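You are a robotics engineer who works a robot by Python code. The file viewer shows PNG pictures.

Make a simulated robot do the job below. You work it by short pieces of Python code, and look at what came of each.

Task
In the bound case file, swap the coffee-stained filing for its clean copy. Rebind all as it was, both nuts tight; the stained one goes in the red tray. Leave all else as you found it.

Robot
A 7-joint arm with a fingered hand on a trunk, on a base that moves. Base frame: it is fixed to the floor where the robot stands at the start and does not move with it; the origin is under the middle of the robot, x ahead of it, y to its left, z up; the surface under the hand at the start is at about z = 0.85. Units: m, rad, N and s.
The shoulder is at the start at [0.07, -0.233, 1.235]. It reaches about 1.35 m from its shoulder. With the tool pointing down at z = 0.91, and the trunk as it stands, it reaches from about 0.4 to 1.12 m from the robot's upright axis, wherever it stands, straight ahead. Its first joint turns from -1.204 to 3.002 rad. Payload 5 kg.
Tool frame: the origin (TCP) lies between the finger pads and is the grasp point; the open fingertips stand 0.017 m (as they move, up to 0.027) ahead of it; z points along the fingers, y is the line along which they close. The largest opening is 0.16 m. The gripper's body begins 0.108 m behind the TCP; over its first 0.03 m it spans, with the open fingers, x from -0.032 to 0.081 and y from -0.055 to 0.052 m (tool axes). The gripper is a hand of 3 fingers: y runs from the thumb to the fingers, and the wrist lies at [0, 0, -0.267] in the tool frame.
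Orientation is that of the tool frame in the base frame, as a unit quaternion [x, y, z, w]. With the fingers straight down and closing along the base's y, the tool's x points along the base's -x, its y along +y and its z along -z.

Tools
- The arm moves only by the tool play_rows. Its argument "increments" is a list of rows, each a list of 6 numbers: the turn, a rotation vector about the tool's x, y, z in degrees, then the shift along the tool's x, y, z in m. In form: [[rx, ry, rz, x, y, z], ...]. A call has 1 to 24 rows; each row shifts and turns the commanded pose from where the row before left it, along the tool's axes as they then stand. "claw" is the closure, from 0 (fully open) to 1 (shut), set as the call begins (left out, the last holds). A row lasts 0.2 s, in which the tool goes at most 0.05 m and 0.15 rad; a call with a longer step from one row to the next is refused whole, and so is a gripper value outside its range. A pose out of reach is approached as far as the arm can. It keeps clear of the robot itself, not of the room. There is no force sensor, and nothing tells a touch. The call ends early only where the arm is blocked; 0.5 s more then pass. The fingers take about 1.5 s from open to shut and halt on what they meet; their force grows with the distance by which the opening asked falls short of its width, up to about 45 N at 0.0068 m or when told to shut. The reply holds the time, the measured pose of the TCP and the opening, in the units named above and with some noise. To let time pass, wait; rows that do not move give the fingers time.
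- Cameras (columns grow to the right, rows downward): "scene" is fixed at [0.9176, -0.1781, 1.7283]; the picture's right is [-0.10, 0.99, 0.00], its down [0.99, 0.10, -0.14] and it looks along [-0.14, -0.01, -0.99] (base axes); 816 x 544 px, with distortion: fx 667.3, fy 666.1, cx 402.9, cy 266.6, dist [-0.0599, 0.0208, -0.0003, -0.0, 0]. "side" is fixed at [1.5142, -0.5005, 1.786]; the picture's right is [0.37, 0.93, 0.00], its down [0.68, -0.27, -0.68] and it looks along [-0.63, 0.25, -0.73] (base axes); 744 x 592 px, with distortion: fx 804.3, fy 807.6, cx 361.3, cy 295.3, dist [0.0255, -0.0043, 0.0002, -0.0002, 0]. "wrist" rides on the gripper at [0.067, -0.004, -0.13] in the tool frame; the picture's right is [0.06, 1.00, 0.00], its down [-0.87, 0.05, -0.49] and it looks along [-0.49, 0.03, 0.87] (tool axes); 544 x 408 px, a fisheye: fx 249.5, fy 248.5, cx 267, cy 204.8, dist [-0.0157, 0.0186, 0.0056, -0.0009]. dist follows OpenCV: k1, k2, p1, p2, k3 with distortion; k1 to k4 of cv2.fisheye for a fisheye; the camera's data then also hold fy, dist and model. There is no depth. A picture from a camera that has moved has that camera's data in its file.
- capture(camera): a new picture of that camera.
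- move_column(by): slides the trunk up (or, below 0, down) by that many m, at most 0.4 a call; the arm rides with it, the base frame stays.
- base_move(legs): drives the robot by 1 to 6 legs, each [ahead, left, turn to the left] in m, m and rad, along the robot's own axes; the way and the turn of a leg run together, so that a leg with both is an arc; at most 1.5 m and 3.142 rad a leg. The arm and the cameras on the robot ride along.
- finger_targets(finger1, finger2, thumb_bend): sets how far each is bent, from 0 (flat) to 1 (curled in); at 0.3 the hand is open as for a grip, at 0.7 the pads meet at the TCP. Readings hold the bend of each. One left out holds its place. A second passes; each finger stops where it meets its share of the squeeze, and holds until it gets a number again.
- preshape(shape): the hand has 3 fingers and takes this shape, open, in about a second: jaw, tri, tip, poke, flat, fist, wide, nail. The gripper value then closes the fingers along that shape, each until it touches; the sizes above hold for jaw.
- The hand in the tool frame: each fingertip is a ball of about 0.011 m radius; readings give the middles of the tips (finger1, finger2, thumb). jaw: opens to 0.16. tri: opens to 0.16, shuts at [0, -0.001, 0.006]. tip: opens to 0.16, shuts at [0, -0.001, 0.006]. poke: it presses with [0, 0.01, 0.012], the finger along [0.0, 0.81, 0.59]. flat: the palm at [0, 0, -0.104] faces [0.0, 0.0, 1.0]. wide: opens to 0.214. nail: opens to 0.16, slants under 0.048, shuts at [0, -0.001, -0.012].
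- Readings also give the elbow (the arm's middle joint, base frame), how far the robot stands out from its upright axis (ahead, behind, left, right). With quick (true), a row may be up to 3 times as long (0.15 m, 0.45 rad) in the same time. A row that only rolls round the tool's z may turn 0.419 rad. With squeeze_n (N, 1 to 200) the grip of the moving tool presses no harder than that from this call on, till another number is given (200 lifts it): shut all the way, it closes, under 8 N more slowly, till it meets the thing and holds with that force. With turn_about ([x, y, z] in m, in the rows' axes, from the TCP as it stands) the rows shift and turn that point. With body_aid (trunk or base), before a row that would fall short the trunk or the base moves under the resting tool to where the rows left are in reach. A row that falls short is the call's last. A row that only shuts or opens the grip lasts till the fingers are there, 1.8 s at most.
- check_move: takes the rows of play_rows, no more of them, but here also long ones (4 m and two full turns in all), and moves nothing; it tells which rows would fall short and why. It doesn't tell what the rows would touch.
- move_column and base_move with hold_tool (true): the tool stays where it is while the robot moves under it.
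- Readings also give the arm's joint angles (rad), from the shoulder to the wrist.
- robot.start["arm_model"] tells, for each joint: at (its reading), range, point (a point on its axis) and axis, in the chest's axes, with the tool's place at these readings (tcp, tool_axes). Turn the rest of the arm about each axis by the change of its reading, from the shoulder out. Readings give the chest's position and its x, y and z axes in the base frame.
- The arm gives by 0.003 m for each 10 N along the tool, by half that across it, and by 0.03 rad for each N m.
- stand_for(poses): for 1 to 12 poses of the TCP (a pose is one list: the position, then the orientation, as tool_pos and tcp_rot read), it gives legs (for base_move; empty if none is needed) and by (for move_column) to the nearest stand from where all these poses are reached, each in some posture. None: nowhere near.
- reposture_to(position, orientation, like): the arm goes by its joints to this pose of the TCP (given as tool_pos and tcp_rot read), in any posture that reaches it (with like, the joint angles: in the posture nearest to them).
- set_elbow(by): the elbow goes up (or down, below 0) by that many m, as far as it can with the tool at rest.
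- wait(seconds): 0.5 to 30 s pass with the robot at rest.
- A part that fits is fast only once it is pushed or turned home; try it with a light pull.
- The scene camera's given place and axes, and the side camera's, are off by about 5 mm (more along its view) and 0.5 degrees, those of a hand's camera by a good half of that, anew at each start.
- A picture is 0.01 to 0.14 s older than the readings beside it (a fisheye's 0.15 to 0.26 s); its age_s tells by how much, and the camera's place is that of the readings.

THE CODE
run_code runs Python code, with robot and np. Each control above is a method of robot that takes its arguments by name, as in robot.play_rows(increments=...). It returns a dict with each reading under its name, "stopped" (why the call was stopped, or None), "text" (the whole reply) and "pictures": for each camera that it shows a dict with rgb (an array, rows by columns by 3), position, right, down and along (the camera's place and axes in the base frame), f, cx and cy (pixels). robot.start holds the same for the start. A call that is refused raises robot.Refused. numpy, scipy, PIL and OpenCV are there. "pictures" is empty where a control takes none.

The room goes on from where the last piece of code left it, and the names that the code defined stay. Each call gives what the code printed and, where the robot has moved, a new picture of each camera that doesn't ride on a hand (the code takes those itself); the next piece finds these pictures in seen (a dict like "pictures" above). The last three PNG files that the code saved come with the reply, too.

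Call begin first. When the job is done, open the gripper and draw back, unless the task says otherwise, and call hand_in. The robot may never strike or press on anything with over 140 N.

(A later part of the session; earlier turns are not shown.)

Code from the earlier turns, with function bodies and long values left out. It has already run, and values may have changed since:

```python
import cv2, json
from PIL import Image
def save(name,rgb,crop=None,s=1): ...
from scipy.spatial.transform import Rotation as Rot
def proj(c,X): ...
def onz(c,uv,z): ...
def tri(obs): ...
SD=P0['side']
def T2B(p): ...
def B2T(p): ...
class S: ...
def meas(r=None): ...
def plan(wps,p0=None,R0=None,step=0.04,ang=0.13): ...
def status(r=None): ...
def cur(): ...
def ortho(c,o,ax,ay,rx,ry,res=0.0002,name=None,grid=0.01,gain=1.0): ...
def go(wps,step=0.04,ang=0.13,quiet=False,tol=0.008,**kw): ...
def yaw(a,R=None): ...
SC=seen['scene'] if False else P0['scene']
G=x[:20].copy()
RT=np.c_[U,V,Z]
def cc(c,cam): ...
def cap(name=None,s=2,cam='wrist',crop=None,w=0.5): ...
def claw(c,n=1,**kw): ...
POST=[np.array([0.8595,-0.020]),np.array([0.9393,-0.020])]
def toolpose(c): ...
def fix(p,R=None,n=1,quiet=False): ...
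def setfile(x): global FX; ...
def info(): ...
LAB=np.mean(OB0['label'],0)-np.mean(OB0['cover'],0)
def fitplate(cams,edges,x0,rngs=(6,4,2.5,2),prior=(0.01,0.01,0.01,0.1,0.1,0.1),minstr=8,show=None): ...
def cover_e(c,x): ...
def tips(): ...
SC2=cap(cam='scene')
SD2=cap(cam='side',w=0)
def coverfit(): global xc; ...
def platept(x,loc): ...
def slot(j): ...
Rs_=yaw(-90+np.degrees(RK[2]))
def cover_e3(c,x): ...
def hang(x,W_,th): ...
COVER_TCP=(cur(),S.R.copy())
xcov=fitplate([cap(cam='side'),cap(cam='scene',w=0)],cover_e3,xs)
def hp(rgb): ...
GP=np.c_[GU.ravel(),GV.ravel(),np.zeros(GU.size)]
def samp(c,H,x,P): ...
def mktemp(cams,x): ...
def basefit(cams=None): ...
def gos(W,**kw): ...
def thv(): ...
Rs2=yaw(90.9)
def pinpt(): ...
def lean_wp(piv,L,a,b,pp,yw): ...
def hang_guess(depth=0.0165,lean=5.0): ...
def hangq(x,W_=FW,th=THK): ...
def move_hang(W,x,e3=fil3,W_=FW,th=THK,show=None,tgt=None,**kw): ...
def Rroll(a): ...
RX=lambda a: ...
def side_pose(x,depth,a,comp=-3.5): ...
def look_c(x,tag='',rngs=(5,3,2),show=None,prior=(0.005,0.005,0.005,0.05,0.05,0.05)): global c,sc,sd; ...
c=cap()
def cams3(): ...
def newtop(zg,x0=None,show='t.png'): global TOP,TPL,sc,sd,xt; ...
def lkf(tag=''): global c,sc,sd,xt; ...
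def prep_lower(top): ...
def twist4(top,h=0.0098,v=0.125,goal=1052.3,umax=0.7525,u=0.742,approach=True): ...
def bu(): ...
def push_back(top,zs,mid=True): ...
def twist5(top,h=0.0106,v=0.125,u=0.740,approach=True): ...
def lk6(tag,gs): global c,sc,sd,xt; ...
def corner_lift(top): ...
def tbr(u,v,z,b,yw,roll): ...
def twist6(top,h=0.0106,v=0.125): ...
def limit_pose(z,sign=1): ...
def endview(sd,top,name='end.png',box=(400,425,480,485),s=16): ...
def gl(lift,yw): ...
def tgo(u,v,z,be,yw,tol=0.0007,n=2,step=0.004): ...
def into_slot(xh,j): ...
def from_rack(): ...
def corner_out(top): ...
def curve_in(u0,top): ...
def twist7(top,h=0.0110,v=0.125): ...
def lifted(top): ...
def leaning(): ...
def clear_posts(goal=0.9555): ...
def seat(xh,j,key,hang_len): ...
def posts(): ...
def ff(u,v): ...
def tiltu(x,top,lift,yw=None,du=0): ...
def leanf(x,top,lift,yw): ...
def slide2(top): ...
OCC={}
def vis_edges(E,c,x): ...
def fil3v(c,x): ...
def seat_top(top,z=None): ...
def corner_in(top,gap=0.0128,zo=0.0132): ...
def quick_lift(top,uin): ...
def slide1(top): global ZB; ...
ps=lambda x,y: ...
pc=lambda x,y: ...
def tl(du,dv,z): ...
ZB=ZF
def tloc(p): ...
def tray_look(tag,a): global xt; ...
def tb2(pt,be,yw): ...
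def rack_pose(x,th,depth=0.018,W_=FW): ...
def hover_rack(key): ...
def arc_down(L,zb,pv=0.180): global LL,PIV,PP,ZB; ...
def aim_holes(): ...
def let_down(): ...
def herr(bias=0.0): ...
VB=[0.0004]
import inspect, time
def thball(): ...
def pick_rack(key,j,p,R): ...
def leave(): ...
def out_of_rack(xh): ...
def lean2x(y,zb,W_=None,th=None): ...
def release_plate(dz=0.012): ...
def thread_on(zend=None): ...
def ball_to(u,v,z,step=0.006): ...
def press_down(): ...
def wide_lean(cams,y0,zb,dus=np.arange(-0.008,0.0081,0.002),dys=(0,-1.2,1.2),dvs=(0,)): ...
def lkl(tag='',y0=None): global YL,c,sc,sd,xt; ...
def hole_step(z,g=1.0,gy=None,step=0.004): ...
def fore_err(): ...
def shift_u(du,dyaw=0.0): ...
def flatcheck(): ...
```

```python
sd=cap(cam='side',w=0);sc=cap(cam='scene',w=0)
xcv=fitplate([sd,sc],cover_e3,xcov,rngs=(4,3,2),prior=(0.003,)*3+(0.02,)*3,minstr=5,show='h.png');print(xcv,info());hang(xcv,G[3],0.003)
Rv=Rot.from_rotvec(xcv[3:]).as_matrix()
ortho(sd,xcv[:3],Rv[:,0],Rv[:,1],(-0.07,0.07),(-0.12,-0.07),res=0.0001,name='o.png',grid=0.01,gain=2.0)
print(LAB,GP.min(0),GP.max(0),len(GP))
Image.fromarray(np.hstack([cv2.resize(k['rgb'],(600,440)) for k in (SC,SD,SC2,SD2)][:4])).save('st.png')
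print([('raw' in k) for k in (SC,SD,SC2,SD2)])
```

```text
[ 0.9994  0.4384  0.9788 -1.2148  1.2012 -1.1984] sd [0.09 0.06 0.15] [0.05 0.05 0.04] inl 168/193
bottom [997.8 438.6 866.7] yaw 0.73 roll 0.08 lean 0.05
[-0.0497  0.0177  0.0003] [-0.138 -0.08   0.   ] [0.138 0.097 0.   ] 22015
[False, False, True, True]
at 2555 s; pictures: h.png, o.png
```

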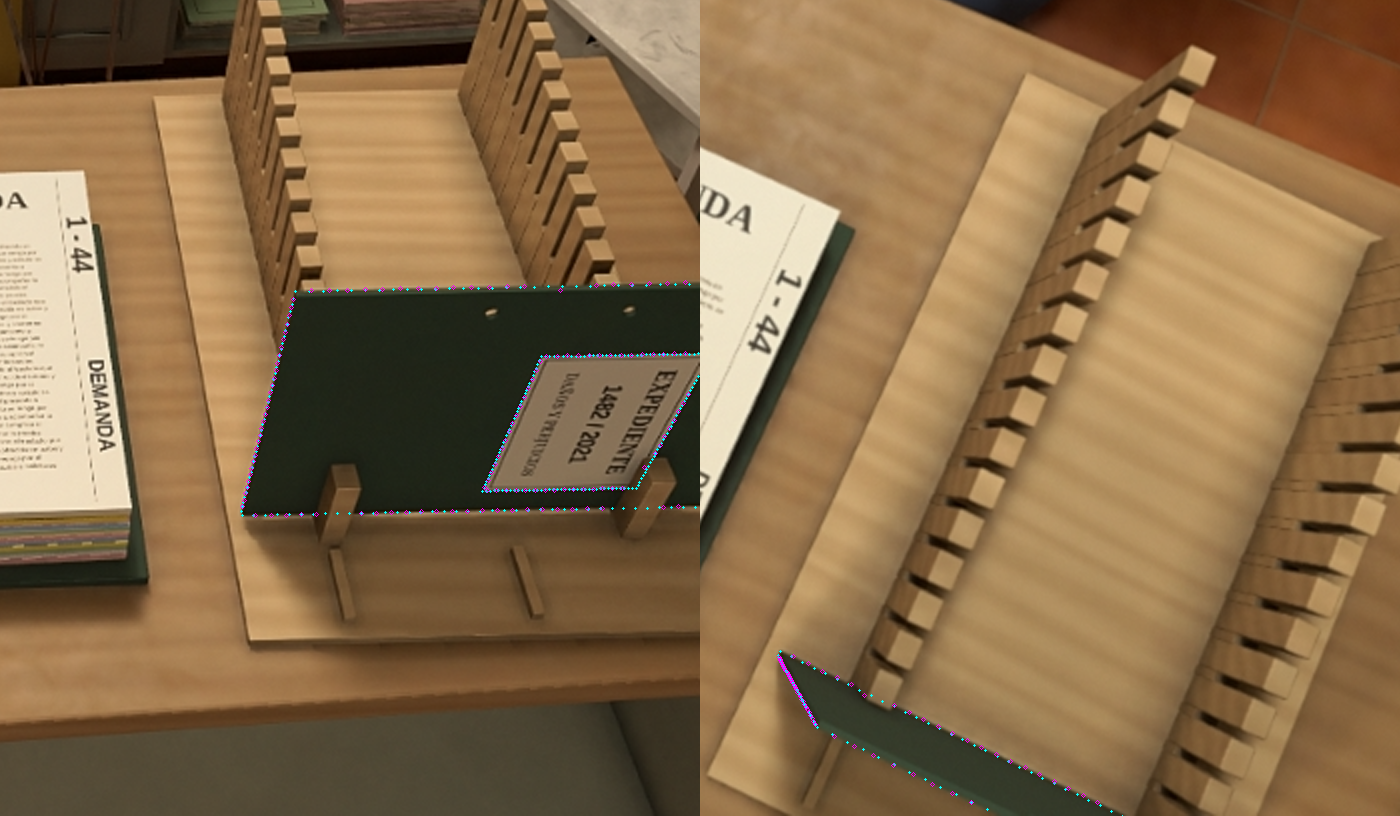

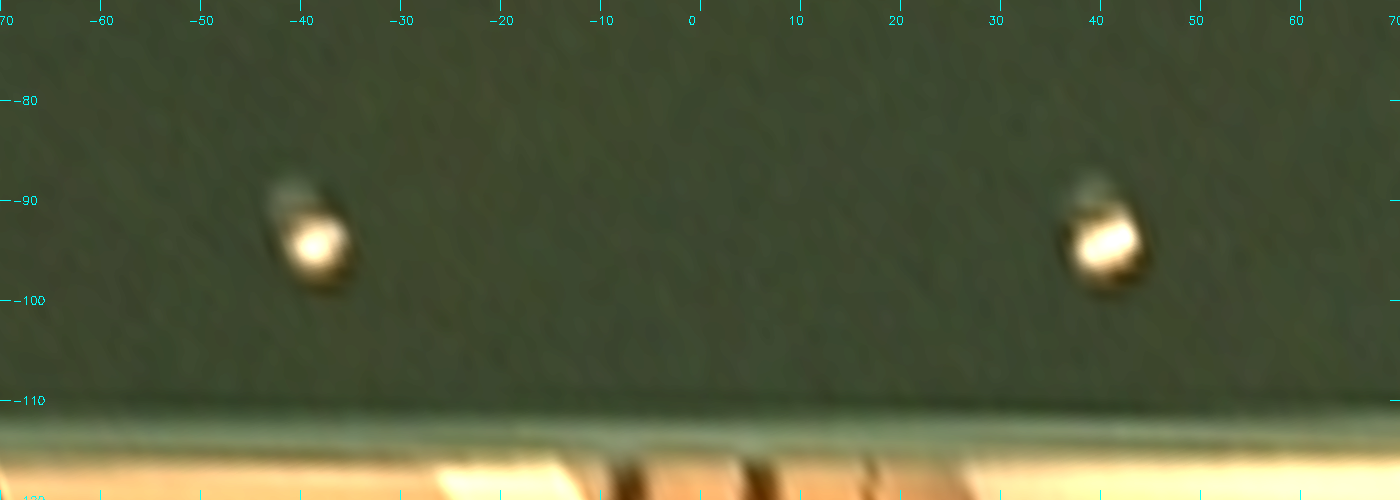

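```python
tcv=platept(xcv,[0,-G[3]/2,-0.0015]);print(tcv)
RKc=RT@Rot.from_rotvec([0,np.radians(-3.5),0]).as_matrix()@RT.T@Rs_;print(np.round(RT.T@RKc,3))
PKc=tcv+[0.002,0,-0.0105]
def chk(W):
    rows,_=plan([(T2B(p),R) for p,R in W],step=0.5,ang=1.0);r=robot.check_move(increments=rows[:24]);print(r['text'])
W=[(np.array([0.90,0.0,1.15]),yaw(0)),(np.array([0.97,0.12,1.18]),yaw(-45)),(np.array([1.0,0.2,1.18]),Rs_),(np.r_[PKc[0],PKc[1],1.18],RKc)]
chk(W+[(PKc,RKc),(PKc+[0,0,0.095],RKc),(np.r_[PKc[0],0.13,PKc[2]+0.095],RKc),(np.array([0.96,0.11,1.2]),yaw(-45)),(np.array([0.89,0.11,1.21]),yaw(0))])
```

```text
[0.998  0.4383 1.0908]
[[-0.016  0.998  0.061]
 [ 1.     0.016  0.   ]
 [-0.001  0.061 -0.998]]
every row is in reach
fingertips at the last pose, as now bent (base frame): [[0.867, -0.191, 1.201], [0.895, -0.201, 1.203], [0.865, -0.238, 1.203]]
at 2555 s; pictures: scene, side
```

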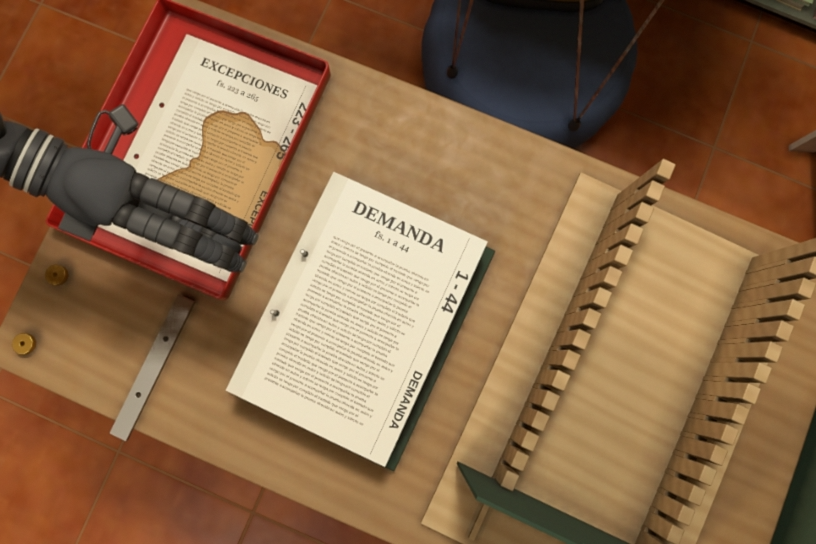

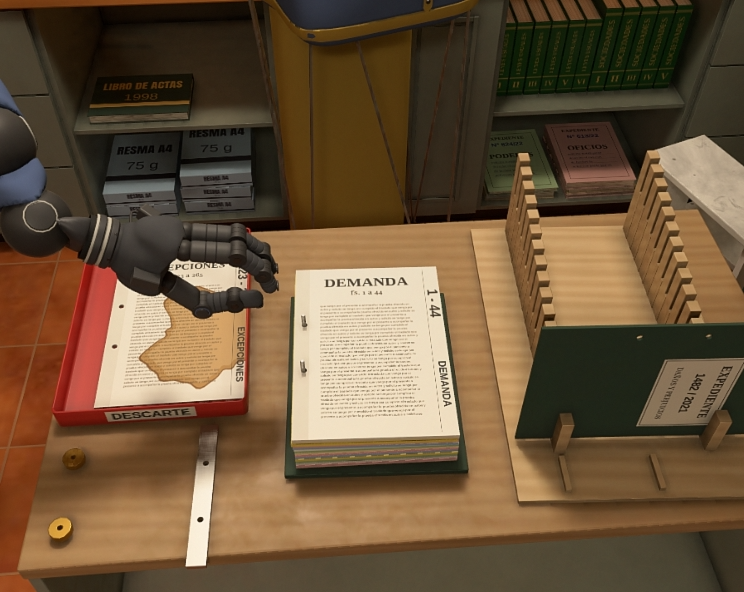

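```python
gos(W,step=0.04,quiet=True);claw(0.86,2,squeeze_n=200)
go([(PKc+[0,0,0.040],RKc)],step=0.015,quiet=True);fix(PKc+[0,0,0.032],RKc,n=2,quiet=True)
c=cap();pm,Rm=toolpose(c);print(tips(),'tool vs aim',np.round((B2T(pm)-PKc)*1000,1));status()
im=cv2.resize(np.clip(c['rgb']*1.3,0,255).astype(np.uint8),None,fx=2,fy=2,interpolation=cv2.INTER_CUBIC)
for zz in (0,-0.003):
    for t in np.linspace(-0.155,0.155,32):
        q=proj(c,T2B(platept(xcv,[t,-G[3]/2,zz])))*2+0.5;cv2.circle(im,(int(q[0]),int(q[1])),2,(255,0,0),-1)
Image.fromarray(im).save('w.png')
```

```text
[[14.9, 22.3, 6.8], [-15.4, 22.1, 6.3], [-0.5, -23.2, 5.2]] tool vs aim [ 0.  -2.7 31.9]
t 2567.7 T [1.0004 0.4381 1.1109] err mm [ 0.4 -0.2 -1.4] deg [-0.27  0.23 -0.31] gap 0.0224 q [1.939, 0.047, -2.196, 0.939, -1.274, 0.588, 2.801] stop None
at 2568 s; pictures: scene, side, w.png
```

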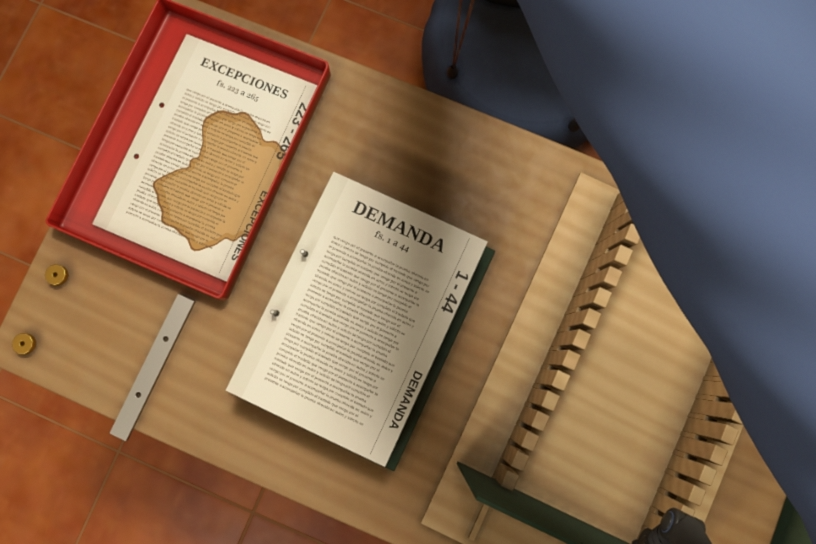

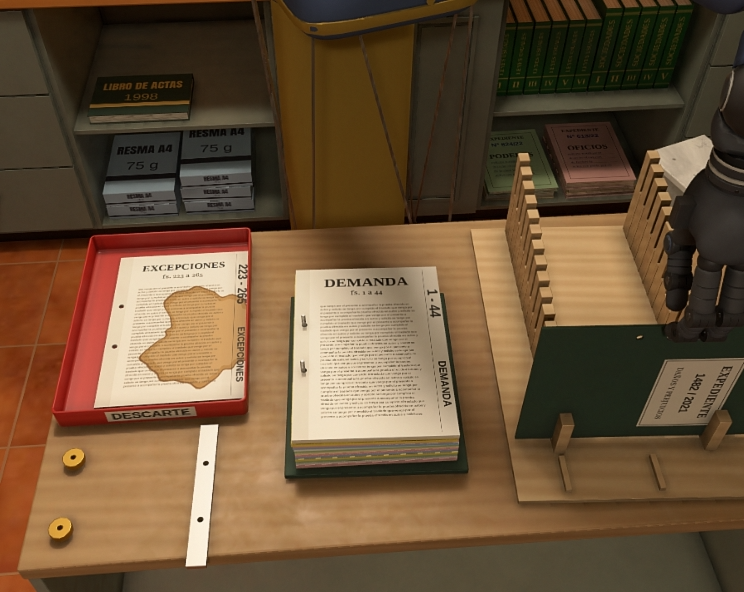

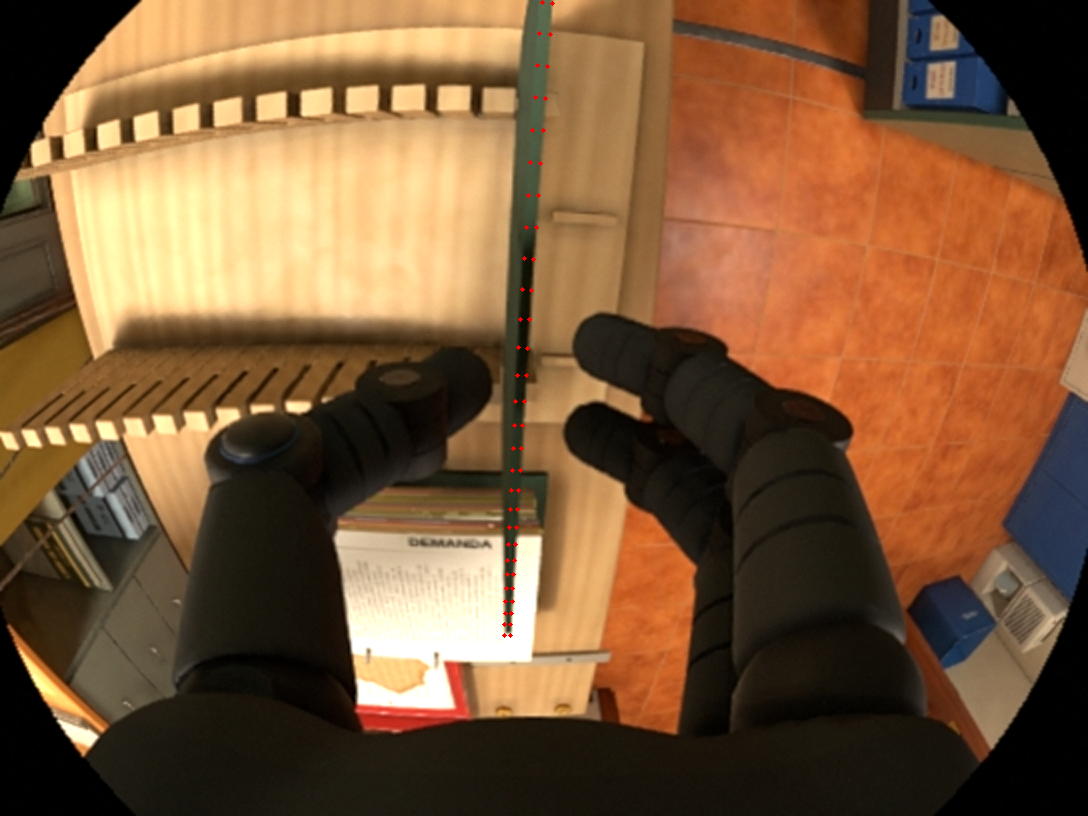

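```python
OCC.pop('cover',None)
pm=(B2T(toolpose(cap())[0])+B2T(meas()[0]))/2;e=pm-cur();print(np.round(e*1000,1))
go([(PKc-0.7*e,RKc)],step=0.008,quiet=True)
claw(1,4,squeeze_n=30);print(tips(),S.last['finger_gap']);status()
kw=dict(e3=cover_e3,W_=G[3],th=0.003)
xh=move_hang([(cur()+[0,0,0.012],None)],xcv,tgt=slot(0),step=0.003,**kw)
assert hangq(xh,G[3],0.003)[0][2]-slot(0)[2]>-0.054
xh=move_hang([(cur()+[0,0,0.085],None)],xh,tgt=slot(0),step=0.008,show='h.png',**kw)
```

```text
[ 0.2 -1.4 -0.8]
[[15.4, 8.7, 6.5], [-15.3, 9.3, 5.2], [-0.2, -11.2, 3.9]] 0.0
t 2571.7 T [1.0002 0.4391 1.0797] err mm [ 0.4 -0.2 -1.2] deg [-0.27  0.23 -0.31] gap 0.0 q [1.894, 0.056, -2.183, 0.949, -1.248, 0.539, 2.82] stop None
bottom [996.5 436.8 880.2] yaw 1.12 roll -0.19 lean 0.97
     sd [0.1  0.06 0.16] [0.05 0.05 0.04] inl 161/180 vs carried [-1.2 -1.8  1.4] vs slot [ -0.4  -2.3 -45.2] gap 0.0
bottom [996.8 437.7 964.8] yaw 1.56 roll 0.05 lean 0.93
     sd [0.14 0.06 0.17] [0.05 0.06 0.04] inl 145/161 vs carried [ 0.3  0.9 -0.4] vs slot [-0.1 -1.3 39.4] gap 0.0
at 2577 s; pictures: scene, side, h.png
```

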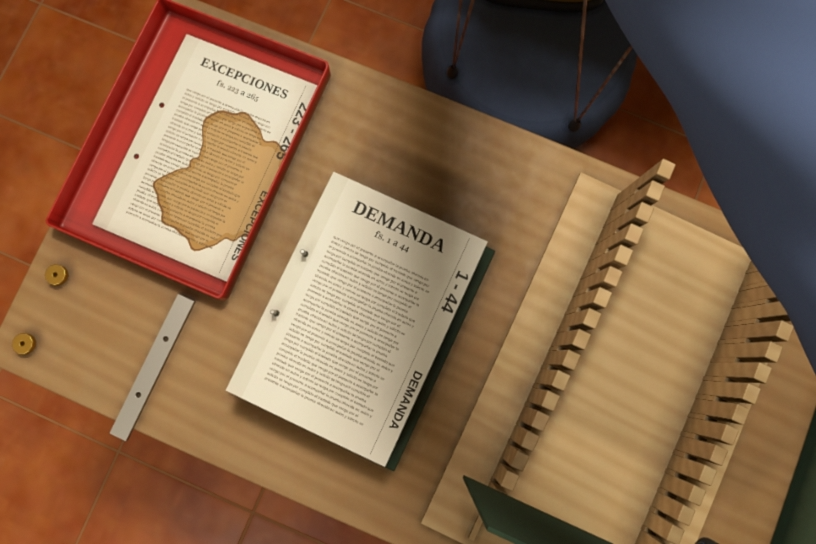

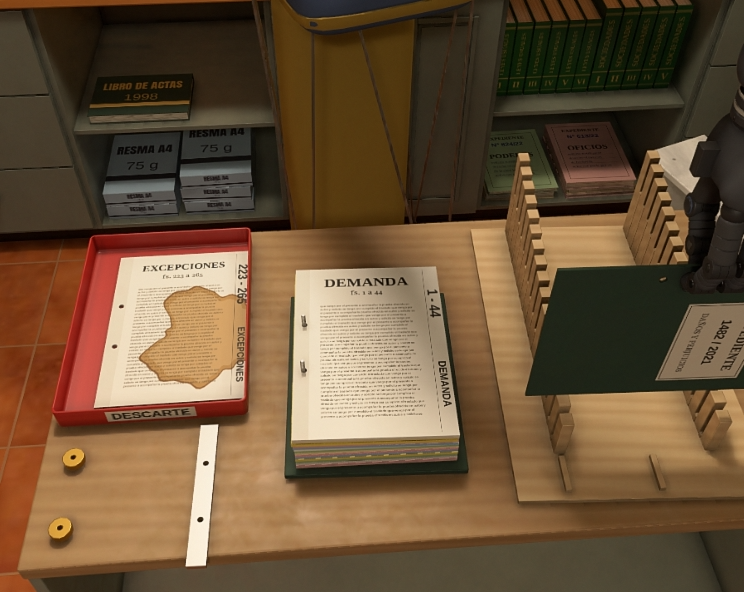

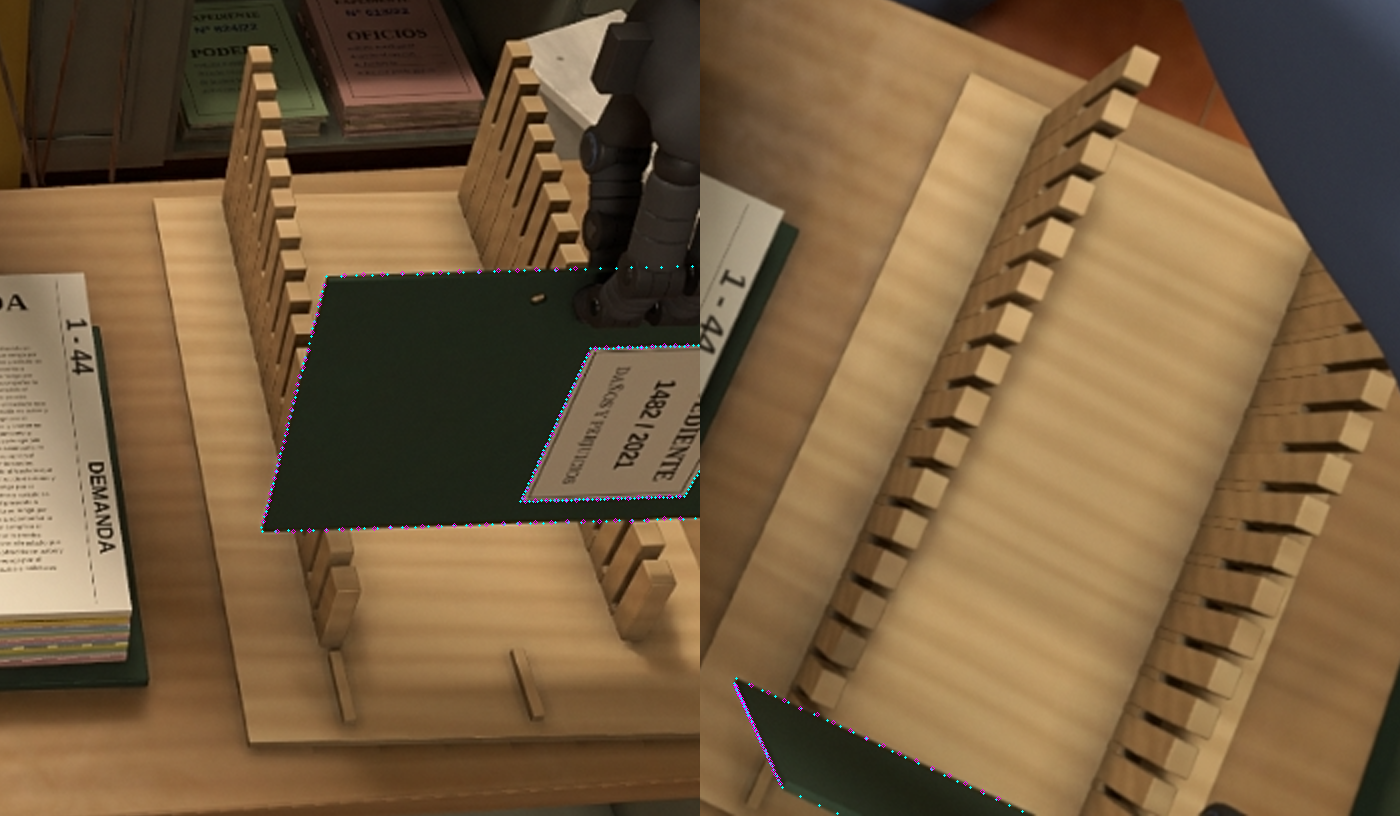

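```python
xh=move_hang([(np.r_[cur()[0],cur()[1],1.20],None),(np.r_[PKc[0],0.13,1.205],None)],xh,step=0.025,show='h.png',**kw)
m,d,t=hangq(xh,G[3],0.003);pm=B2T(meas()[0]+meas()[1]@pinpt());Lh=np.linalg.norm(pm-m);print('pinch',np.round(pm*1000,1),'L',Lh,'top',np.round(t*1000,1),tips())
```

```text
bottom [997.1 129.6 993. ] yaw 2.17 roll 0.09 lean 1.04
     sd [0.14 0.04 0.17] [0.05 0.05 0.03] inl 193/217 vs carried [0.2 1.2 1.1]  gap 0.0
pinch [1001.3  129.6 1200.5] L 0.2074978734917632 top [1001.2  129.4 1217.1] [[15.4, 8.7, 6.5], [-14.9, 9.2, 6.0], [-0.2, -11.2, 3.9]]
at 2582 s; pictures: scene, side, h.png
```

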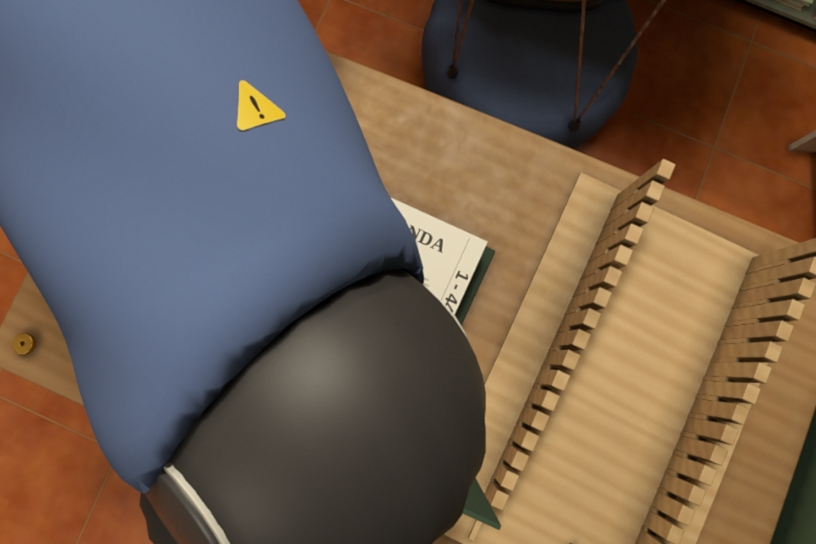

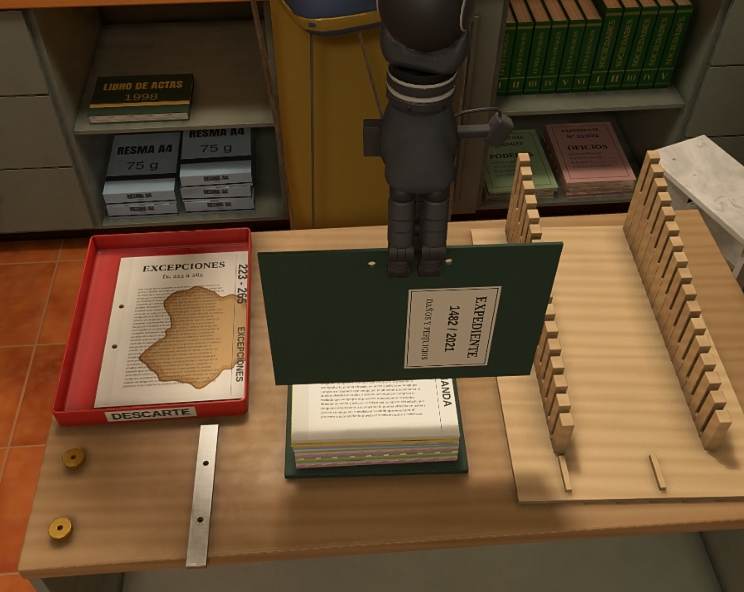

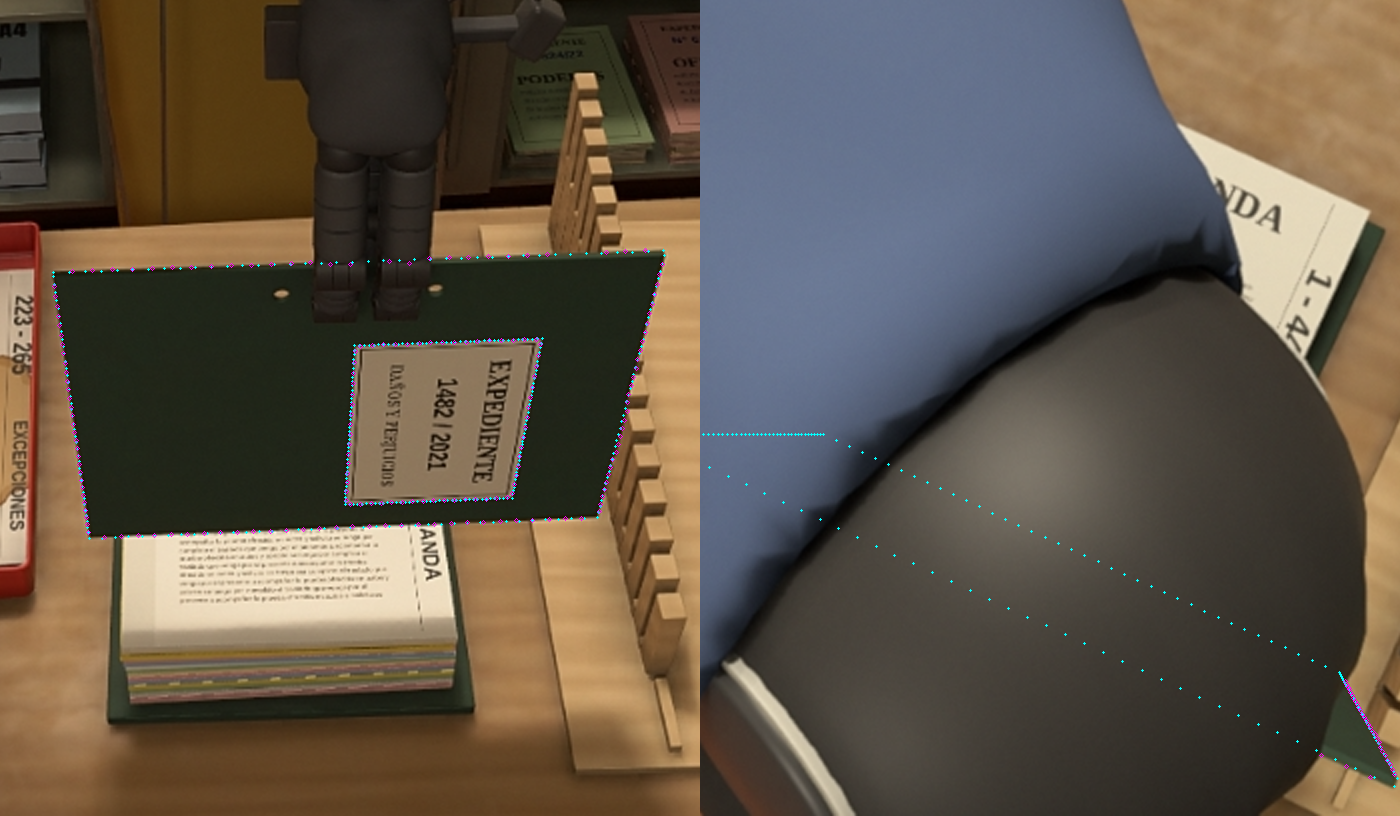

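```python
THK=0.003;ZB=0.929;HY=-0.092;CW_=G[3]
pu,pv0,yw=posts();ywd=np.degrees(yw);PP=pinpt();LL=Lh;pv=0.186
PIV=np.array([pu-pv*np.sin(yw),pv0+pv,ZB])
gos([(np.array([0.96,0.11,1.205]),yaw(-45)),(np.array([0.89,0.12,1.205]),yaw(ywd))],step=0.02,ang=0.10,quiet=True)
W=[lean_wp(PIV+[0,0,0.014*np.clip((a-50)/38,0,1)],Lh,a,max(a,29),PP,ywd) for a in list(np.linspace(89,30,13))+[26]]
gos(W,step=0.016,ang=0.08,quiet=True)
def cov_guess(u,v,yw,tilt):
    R=Rot.from_rotvec([0,0,yw])*Rot.from_rotvec([-tilt,0,0]);h=R.apply([0,HY,-THK]);f=R.apply([0,CW_/2,-THK])
    d=min(f[1]-h[1],posts()[1]+0.1965-v);zh=ZB+d*np.tan(tilt)
    return np.r_[u-h[0],v-h[1],zh-h[2],R.as_rotvec()]
def cov_state(x):
    h=platept(x,[0,HY,-THK]);R=Rot.from_rotvec(x[3:]).as_matrix();return h,np.arctan2(R[1,0],R[0,0]),-np.arcsin(R[2,1]),np.arcsin(R[2,0])
def lkc(tag,x0,rngs=(4,3,2),show=None):
    global xcv,c,sd,sc
    c=cap();sd=cap(cam='side',w=0);sc=cap(cam='scene',w=0)
    xcv=fitplate([sd,sc],cover_e3,x0,rngs=rngs,prior=(0.005,)*3+(0.05,)*3,minstr=6,show=show);h,yw,tl,rl=cov_state(xcv)
    hg=cov_state(cov_guess(h[0],h[1],yw,tl))[0]
    print(tag,'hole',np.round(h*1000,1),'yaw,tilt,roll',np.round(np.degrees([yw,tl,rl]),2),'support res',round((h[2]-hg[2])*1000,1),info(),'ball',np.round(thball()*1000,1),tips()[2][1:],'base',basefit([sd,sc]))
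lkc('',cov_guess(pu,pv0+pv-0.204*np.cos(np.radians(26)),yw,np.radians(26)),rngs=(8,5,3,2),show='h.png')
save('w.png',c['rgb'],None,2)
```

```text
hole [ 894.4    5.6 1021.2] yaw,tilt,roll [ 4.05 27.19 -0.17] support res -0.8 sd [0.05 0.03 0.09] [0.04 0.03 0.02] inl 334/350 ball [ 894.1   -4.  1014.3] [-11.2, 3.9] base [-8.99 -1.36  0.94]
at 2594 s; pictures: scene, side, h.png, w.png
```

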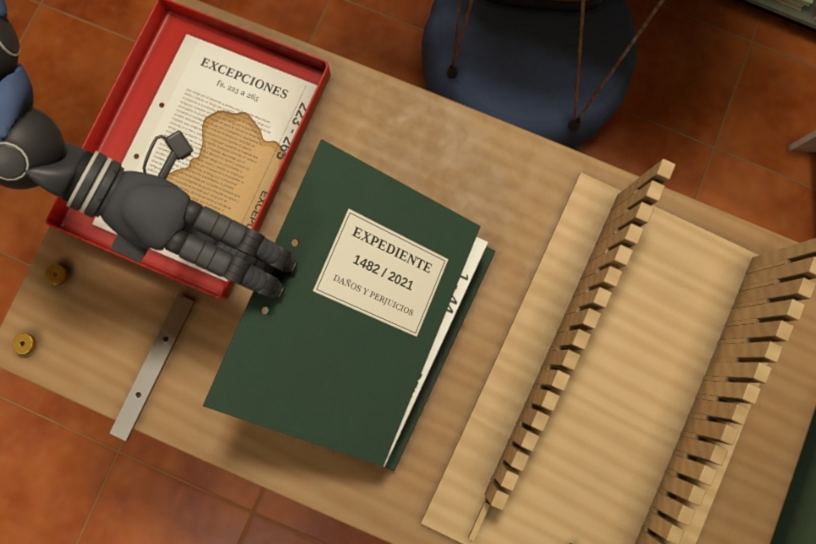

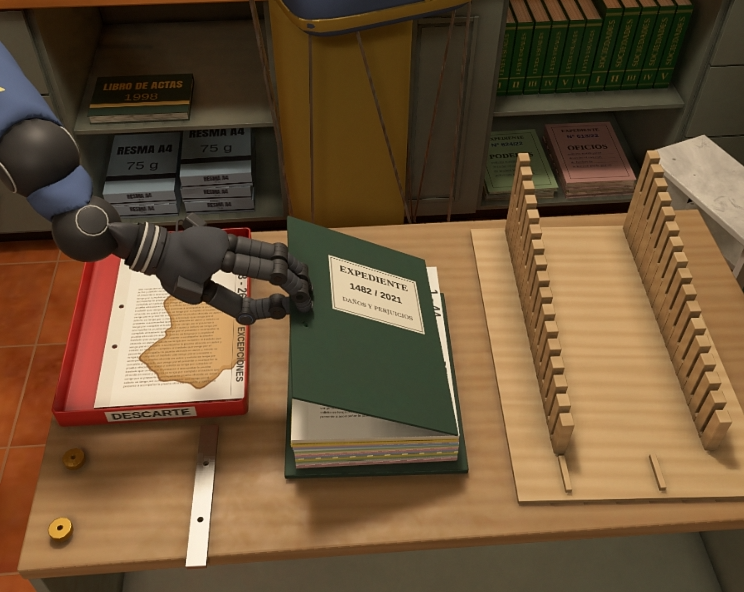

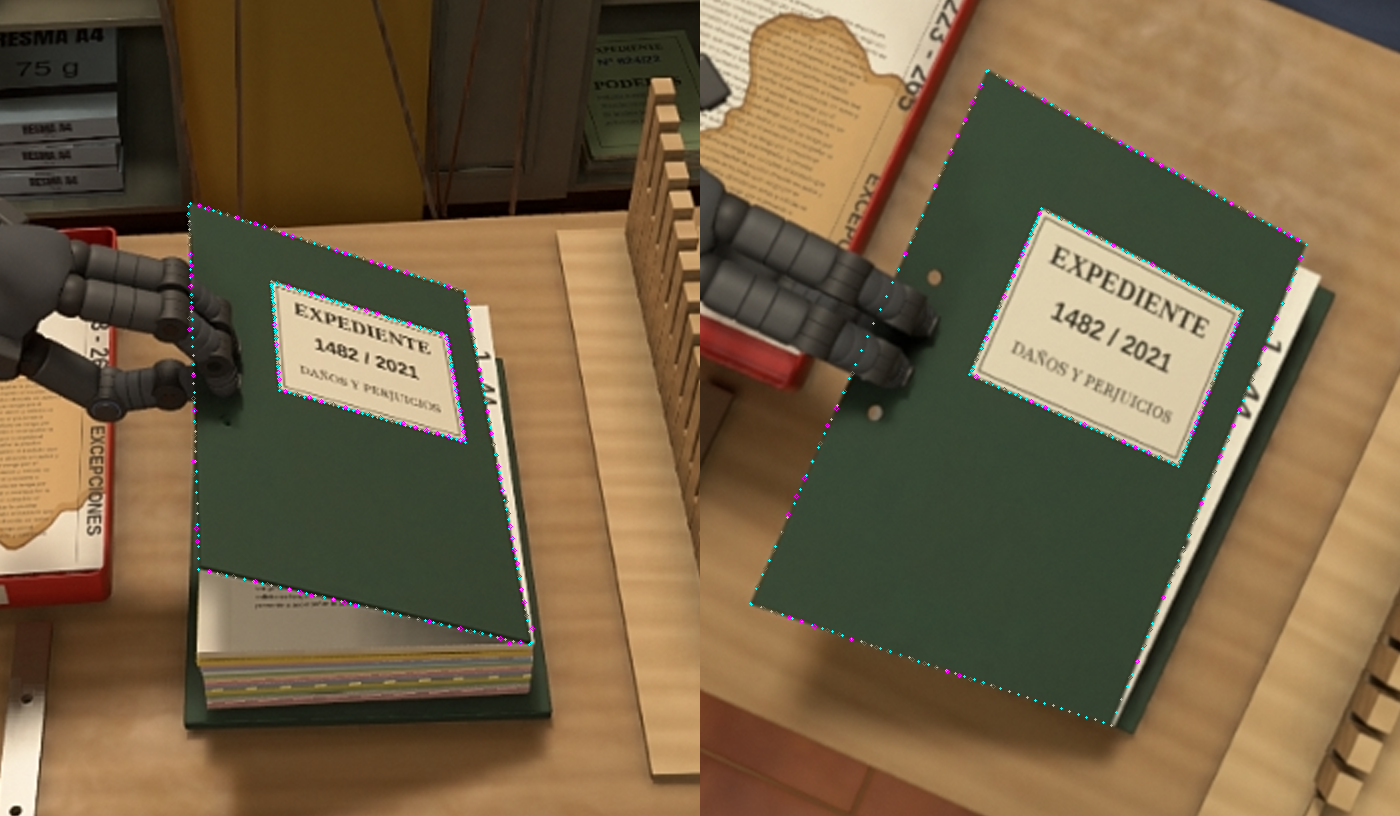

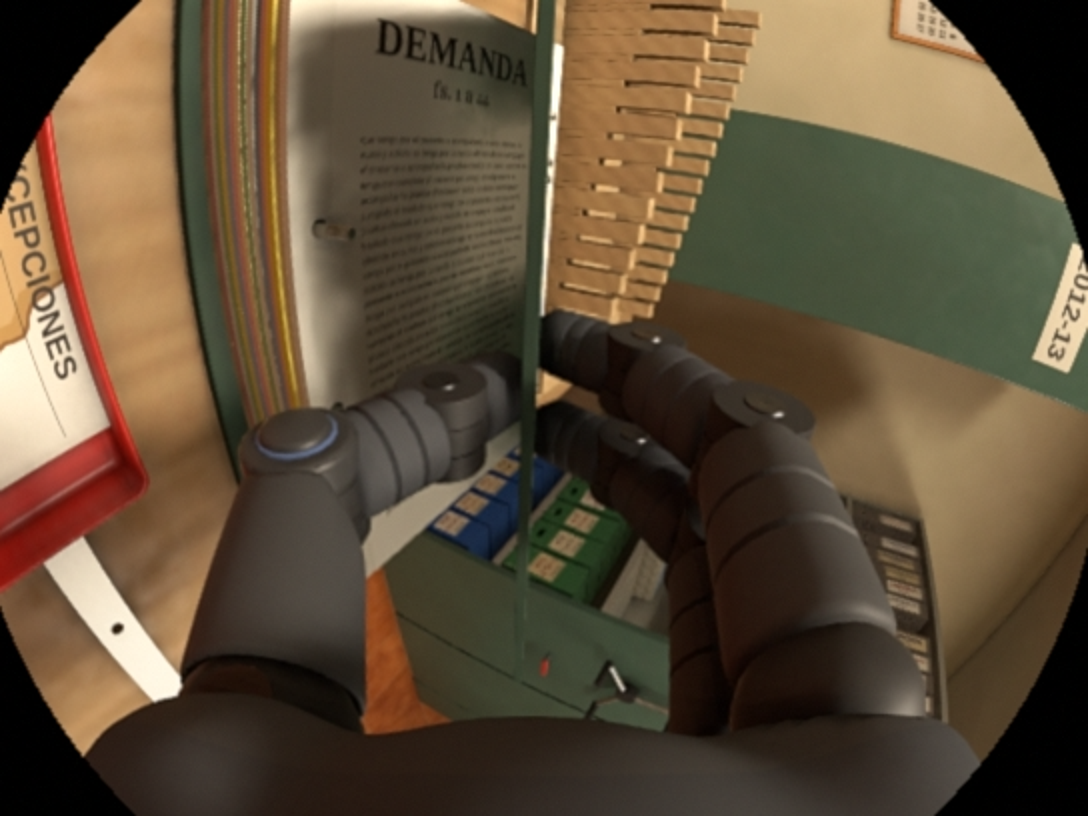

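```python
def cov_holes(cam,x,name=None):
    R=Rot.from_rotvec(x[3:]).as_matrix();o=platept(x,[0,0,-THK/2]);out=[]
    for a in (-0.04,0.04):
        im=ortho(cam,o,R[:,0],R[:,1],(a-0.008,a+0.008),(HY-0.008,HY+0.008),res=0.0001,grid=0).astype(float);g=im[...,0]
        w=np.clip(g-(np.percentile(g,40)+0.35*(g.max()-np.percentile(g,40))),0,None);w=np.minimum(w,0.3*w.max());Y,X=np.mgrid[:g.shape[0],:g.shape[1]]
        out.append([a-0.008+(w*X).sum()/w.sum()*1e-4,HY+0.008-(w*Y).sum()/w.sum()*1e-4])
    if name: ortho(cam,o,R[:,0],R[:,1],(-0.06,0.06),(HY-0.024,HY+0.015),res=0.0001,name=name,gain=1.6)
    return np.round(np.array(out)*1000,2)
print(cov_holes(sc,xcv,'o.png'))
def cerr():
    pu,pv,yw=posts();h,y,tl,rl=cov_state(xcv);return np.r_[pu-h[0],pv+VB[0]-0.5*THK*np.sin(tl)-h[1],yw-y],h
def cstep(z,g=1.0,gy=None,step=0.004,dyaw=0.0,du=0.0,show=None):
    e,h=cerr();_,y,tl,_=cov_state(xcv);gy=g if gy is None else gy;dz=z-h[2];Q=Rot.from_rotvec([0,0,gy*e[2]+np.radians(dyaw)]).as_matrix()
    tl2=np.arctan((z-ZB)/0.1965) if z<0.985 else np.arcsin((z-ZB)/0.204);ex=(LL-0.204)
    p=h+Q@(cur()-h)+np.r_[g*e[0]+du,g*e[1],dz+ex*(np.sin(tl2)-np.sin(tl))]
    go([(p,RT@Q@RT.T@S.R)],step=step,quiet=True)
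    lkc('',cov_guess(h[0]+g*e[0]+du,h[1]+g*e[1],y+0.5*gy*e[2],tl2),rngs=(6,4,3,2),show=show)
    e,h=cerr();print('     err u,v',np.round(e[:2]*1000,1),'yaw',round(np.degrees(e[2]),2),'z',round(h[2]*1000,1))
    if S.fitinfo['inl']<250: raise RuntimeError('poor fit')
    return e,h
claw(1,1,squeeze_n=15);VB[0]=0
e,h=cstep(1.005,0.8);print(cov_holes(sc,xcv))
e,h=cstep(0.990,0.8);print(cov_holes(sc,xcv))
e,h=cstep(0.978,0.8,show='h.png');print(cov_holes(sc,xcv))
```

```text
[[-39.8  -92.23]
 [ 39.75 -92.07]]
 hole [ 893.6    2.  1003.3] yaw,tilt,roll [ 3.11 21.54 -0.19] support res -0.5 sd [0.05 0.04 0.09] [0.04 0.03 0.02] inl 324/341 ball [894.3  -7.9 995.5] [-12.1, 4.7] base [-9.   -1.58  0.96]
     err u,v [-0.7 -1.8] yaw -1.88 z 1003.3
[[-39.78 -92.23]
 [ 39.72 -91.72]]
 hole [893.1   1.4 988.9] yaw,tilt,roll [ 1.72 18.23 -0.18] support res -3.9 sd [0.05 0.04 0.09] [0.06 0.03 0.03] inl 277/348 ball [892.5  -8.2 981.2] [-12.7, 4.6] base [-9.   -1.44  0.96]
     err u,v [-0.2 -1. ] yaw -0.49 z 988.9
[[-40.01 -94.1 ]
 [ 39.96 -91.67]]
 hole [893.2   0.2 978.5] yaw,tilt,roll [ 1.55 14.04 -0.26] support res 0.3 sd [0.05 0.04 0.1 ] [0.06 0.03 0.02] inl 310/321 ball [893.1 -10.1 970.7] [-12.7, 4.6] base [-9.01 -1.8   1.04]
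     err u,v [-0.2 -0.1] yaw -0.24 z 978.5
[[-39.91 -94.75]
 [ 43.84 -91.14]]
at 2599 s; pictures: scene, side, o.png, h.png
```

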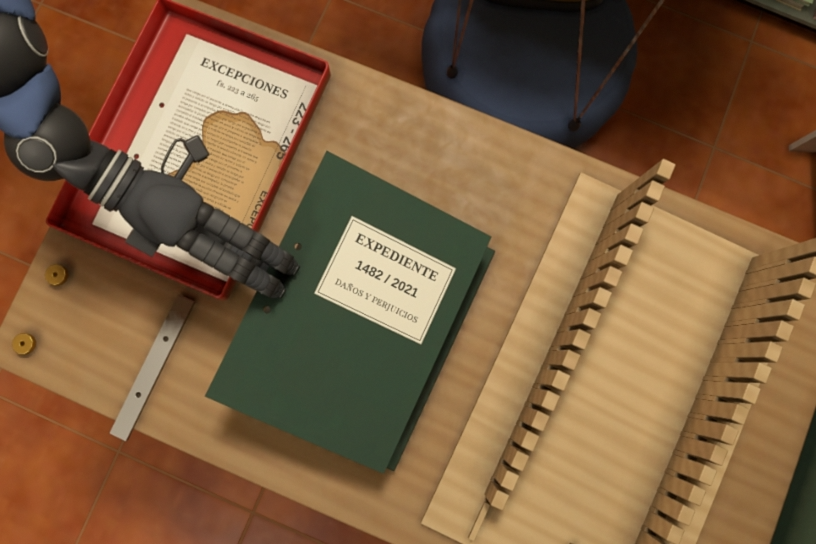

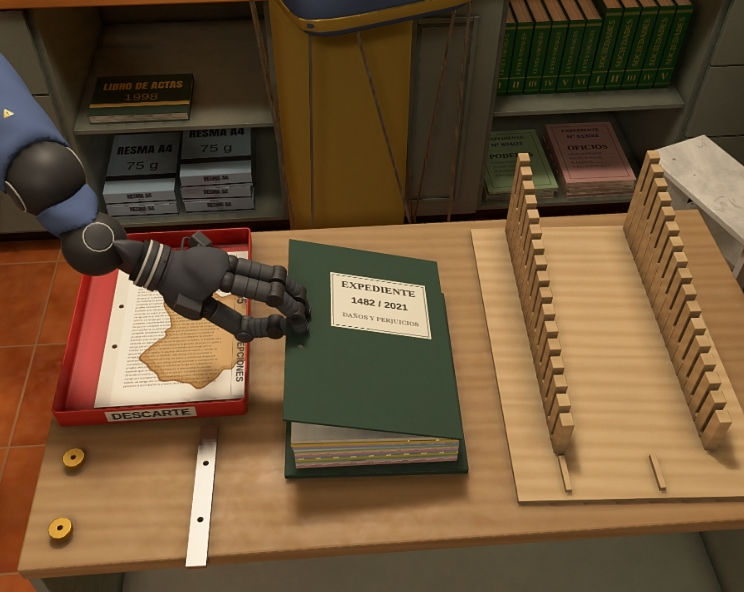

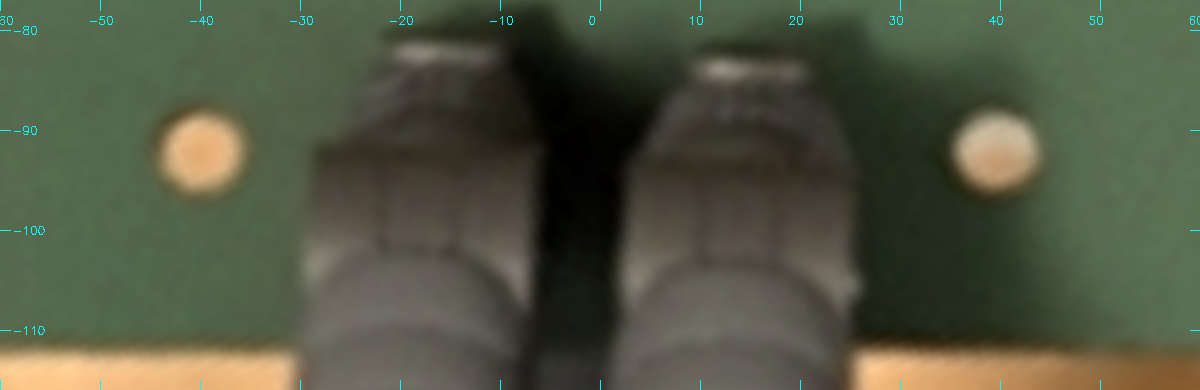

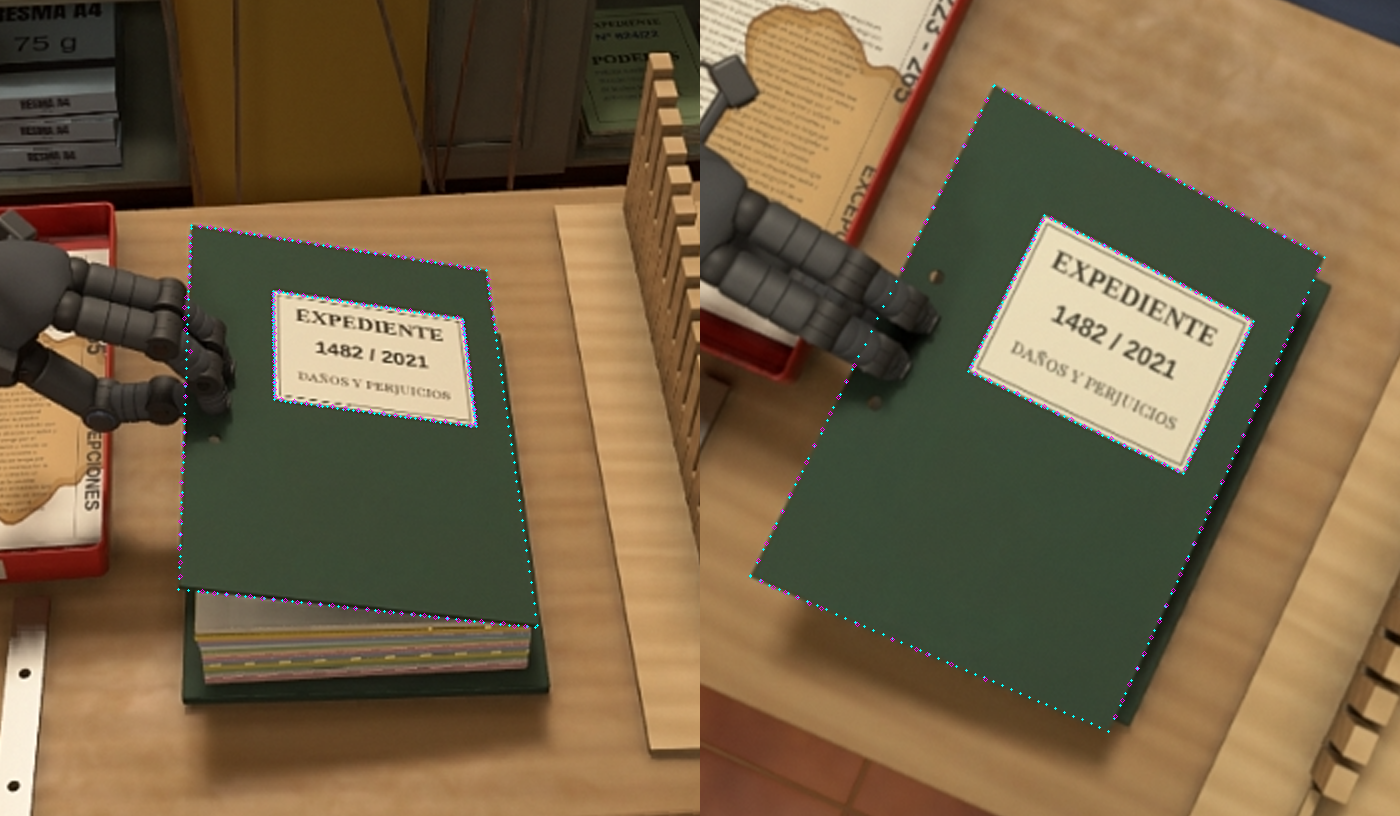

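```python
_posts=posts
PF=np.r_[0.9003-0.00894+0.094*np.radians(0.95),0.0023-0.00135,np.radians(1.22)]
posts=lambda:PF
HY=-0.0921;print(PF)
for z,g in ((0.967,0.8),(0.960,0.8),(0.9555,0.8),(0.9535,0.7)): e,h=cstep(z,g)
for i in range(3):
    if max(abs(e[0]),abs(e[1])+0.04*abs(e[2]))<0.0006: break
    e,h=cstep(max(0.953,h[2]-0.0003),0.7)
print(cov_holes(sc,xcv,'o.png'));save('w.png',np.clip(c['rgb']*1.4,0,255).astype(np.uint8),None,2)
```

```text
[0.8929 0.0009 0.0213]
 hole [892.1   0.4 966.2] yaw,tilt,roll [ 1.19 10.59 -0.18] support res 0.4 sd [0.05 0.04 0.1 ] [0.07 0.03 0.02] inl 308/335 ball [892.4 -10.6 959.7] [-12.7, 4.6] base [-9.01 -1.72  1.04]
     err u,v [0.9 0.2] yaw 0.03 z 966.2
 hole [892.5   0.4 960.8] yaw,tilt,roll [ 1.35  9.04 -0.2 ] support res 0.4 sd [0.05 0.04 0.1 ] [0.07 0.03 0.02] inl 326/338 ball [892.  -10.4 951.3] [-14.0, 5.2] base [-9.   -1.53  1.04]
     err u,v [0.5 0.4] yaw -0.13 z 960.8
 hole [893.5   0.2 955.1] yaw,tilt,roll [ 1.62  7.43 -0.19] support res 0.4 sd [0.05 0.04 0.1 ] [0.07 0.03 0.02] inl 320/331 ball [893.8 -10.  945.3] [-14.0, 5.2] base [-9.   -1.14  1.03]
     err u,v [-0.6  0.6] yaw -0.4 z 955.1
 hole [892.9   0.5 953.4] yaw,tilt,roll [ 1.41  6.96 -0.17] support res 0.4 sd [0.05 0.04 0.1 ] [0.07 0.03 0.02] inl 321/334 ball [893.   -8.6 944.9] [-14.0, 5.2] base [-8.94 -0.72  0.9 ]
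     err u,v [0.  0.2] yaw -0.19 z 953.4
[[-39.21 -91.06]
 [ 43.77 -90.2 ]]
at 2605 s; pictures: scene, side, o.png, w.png
```

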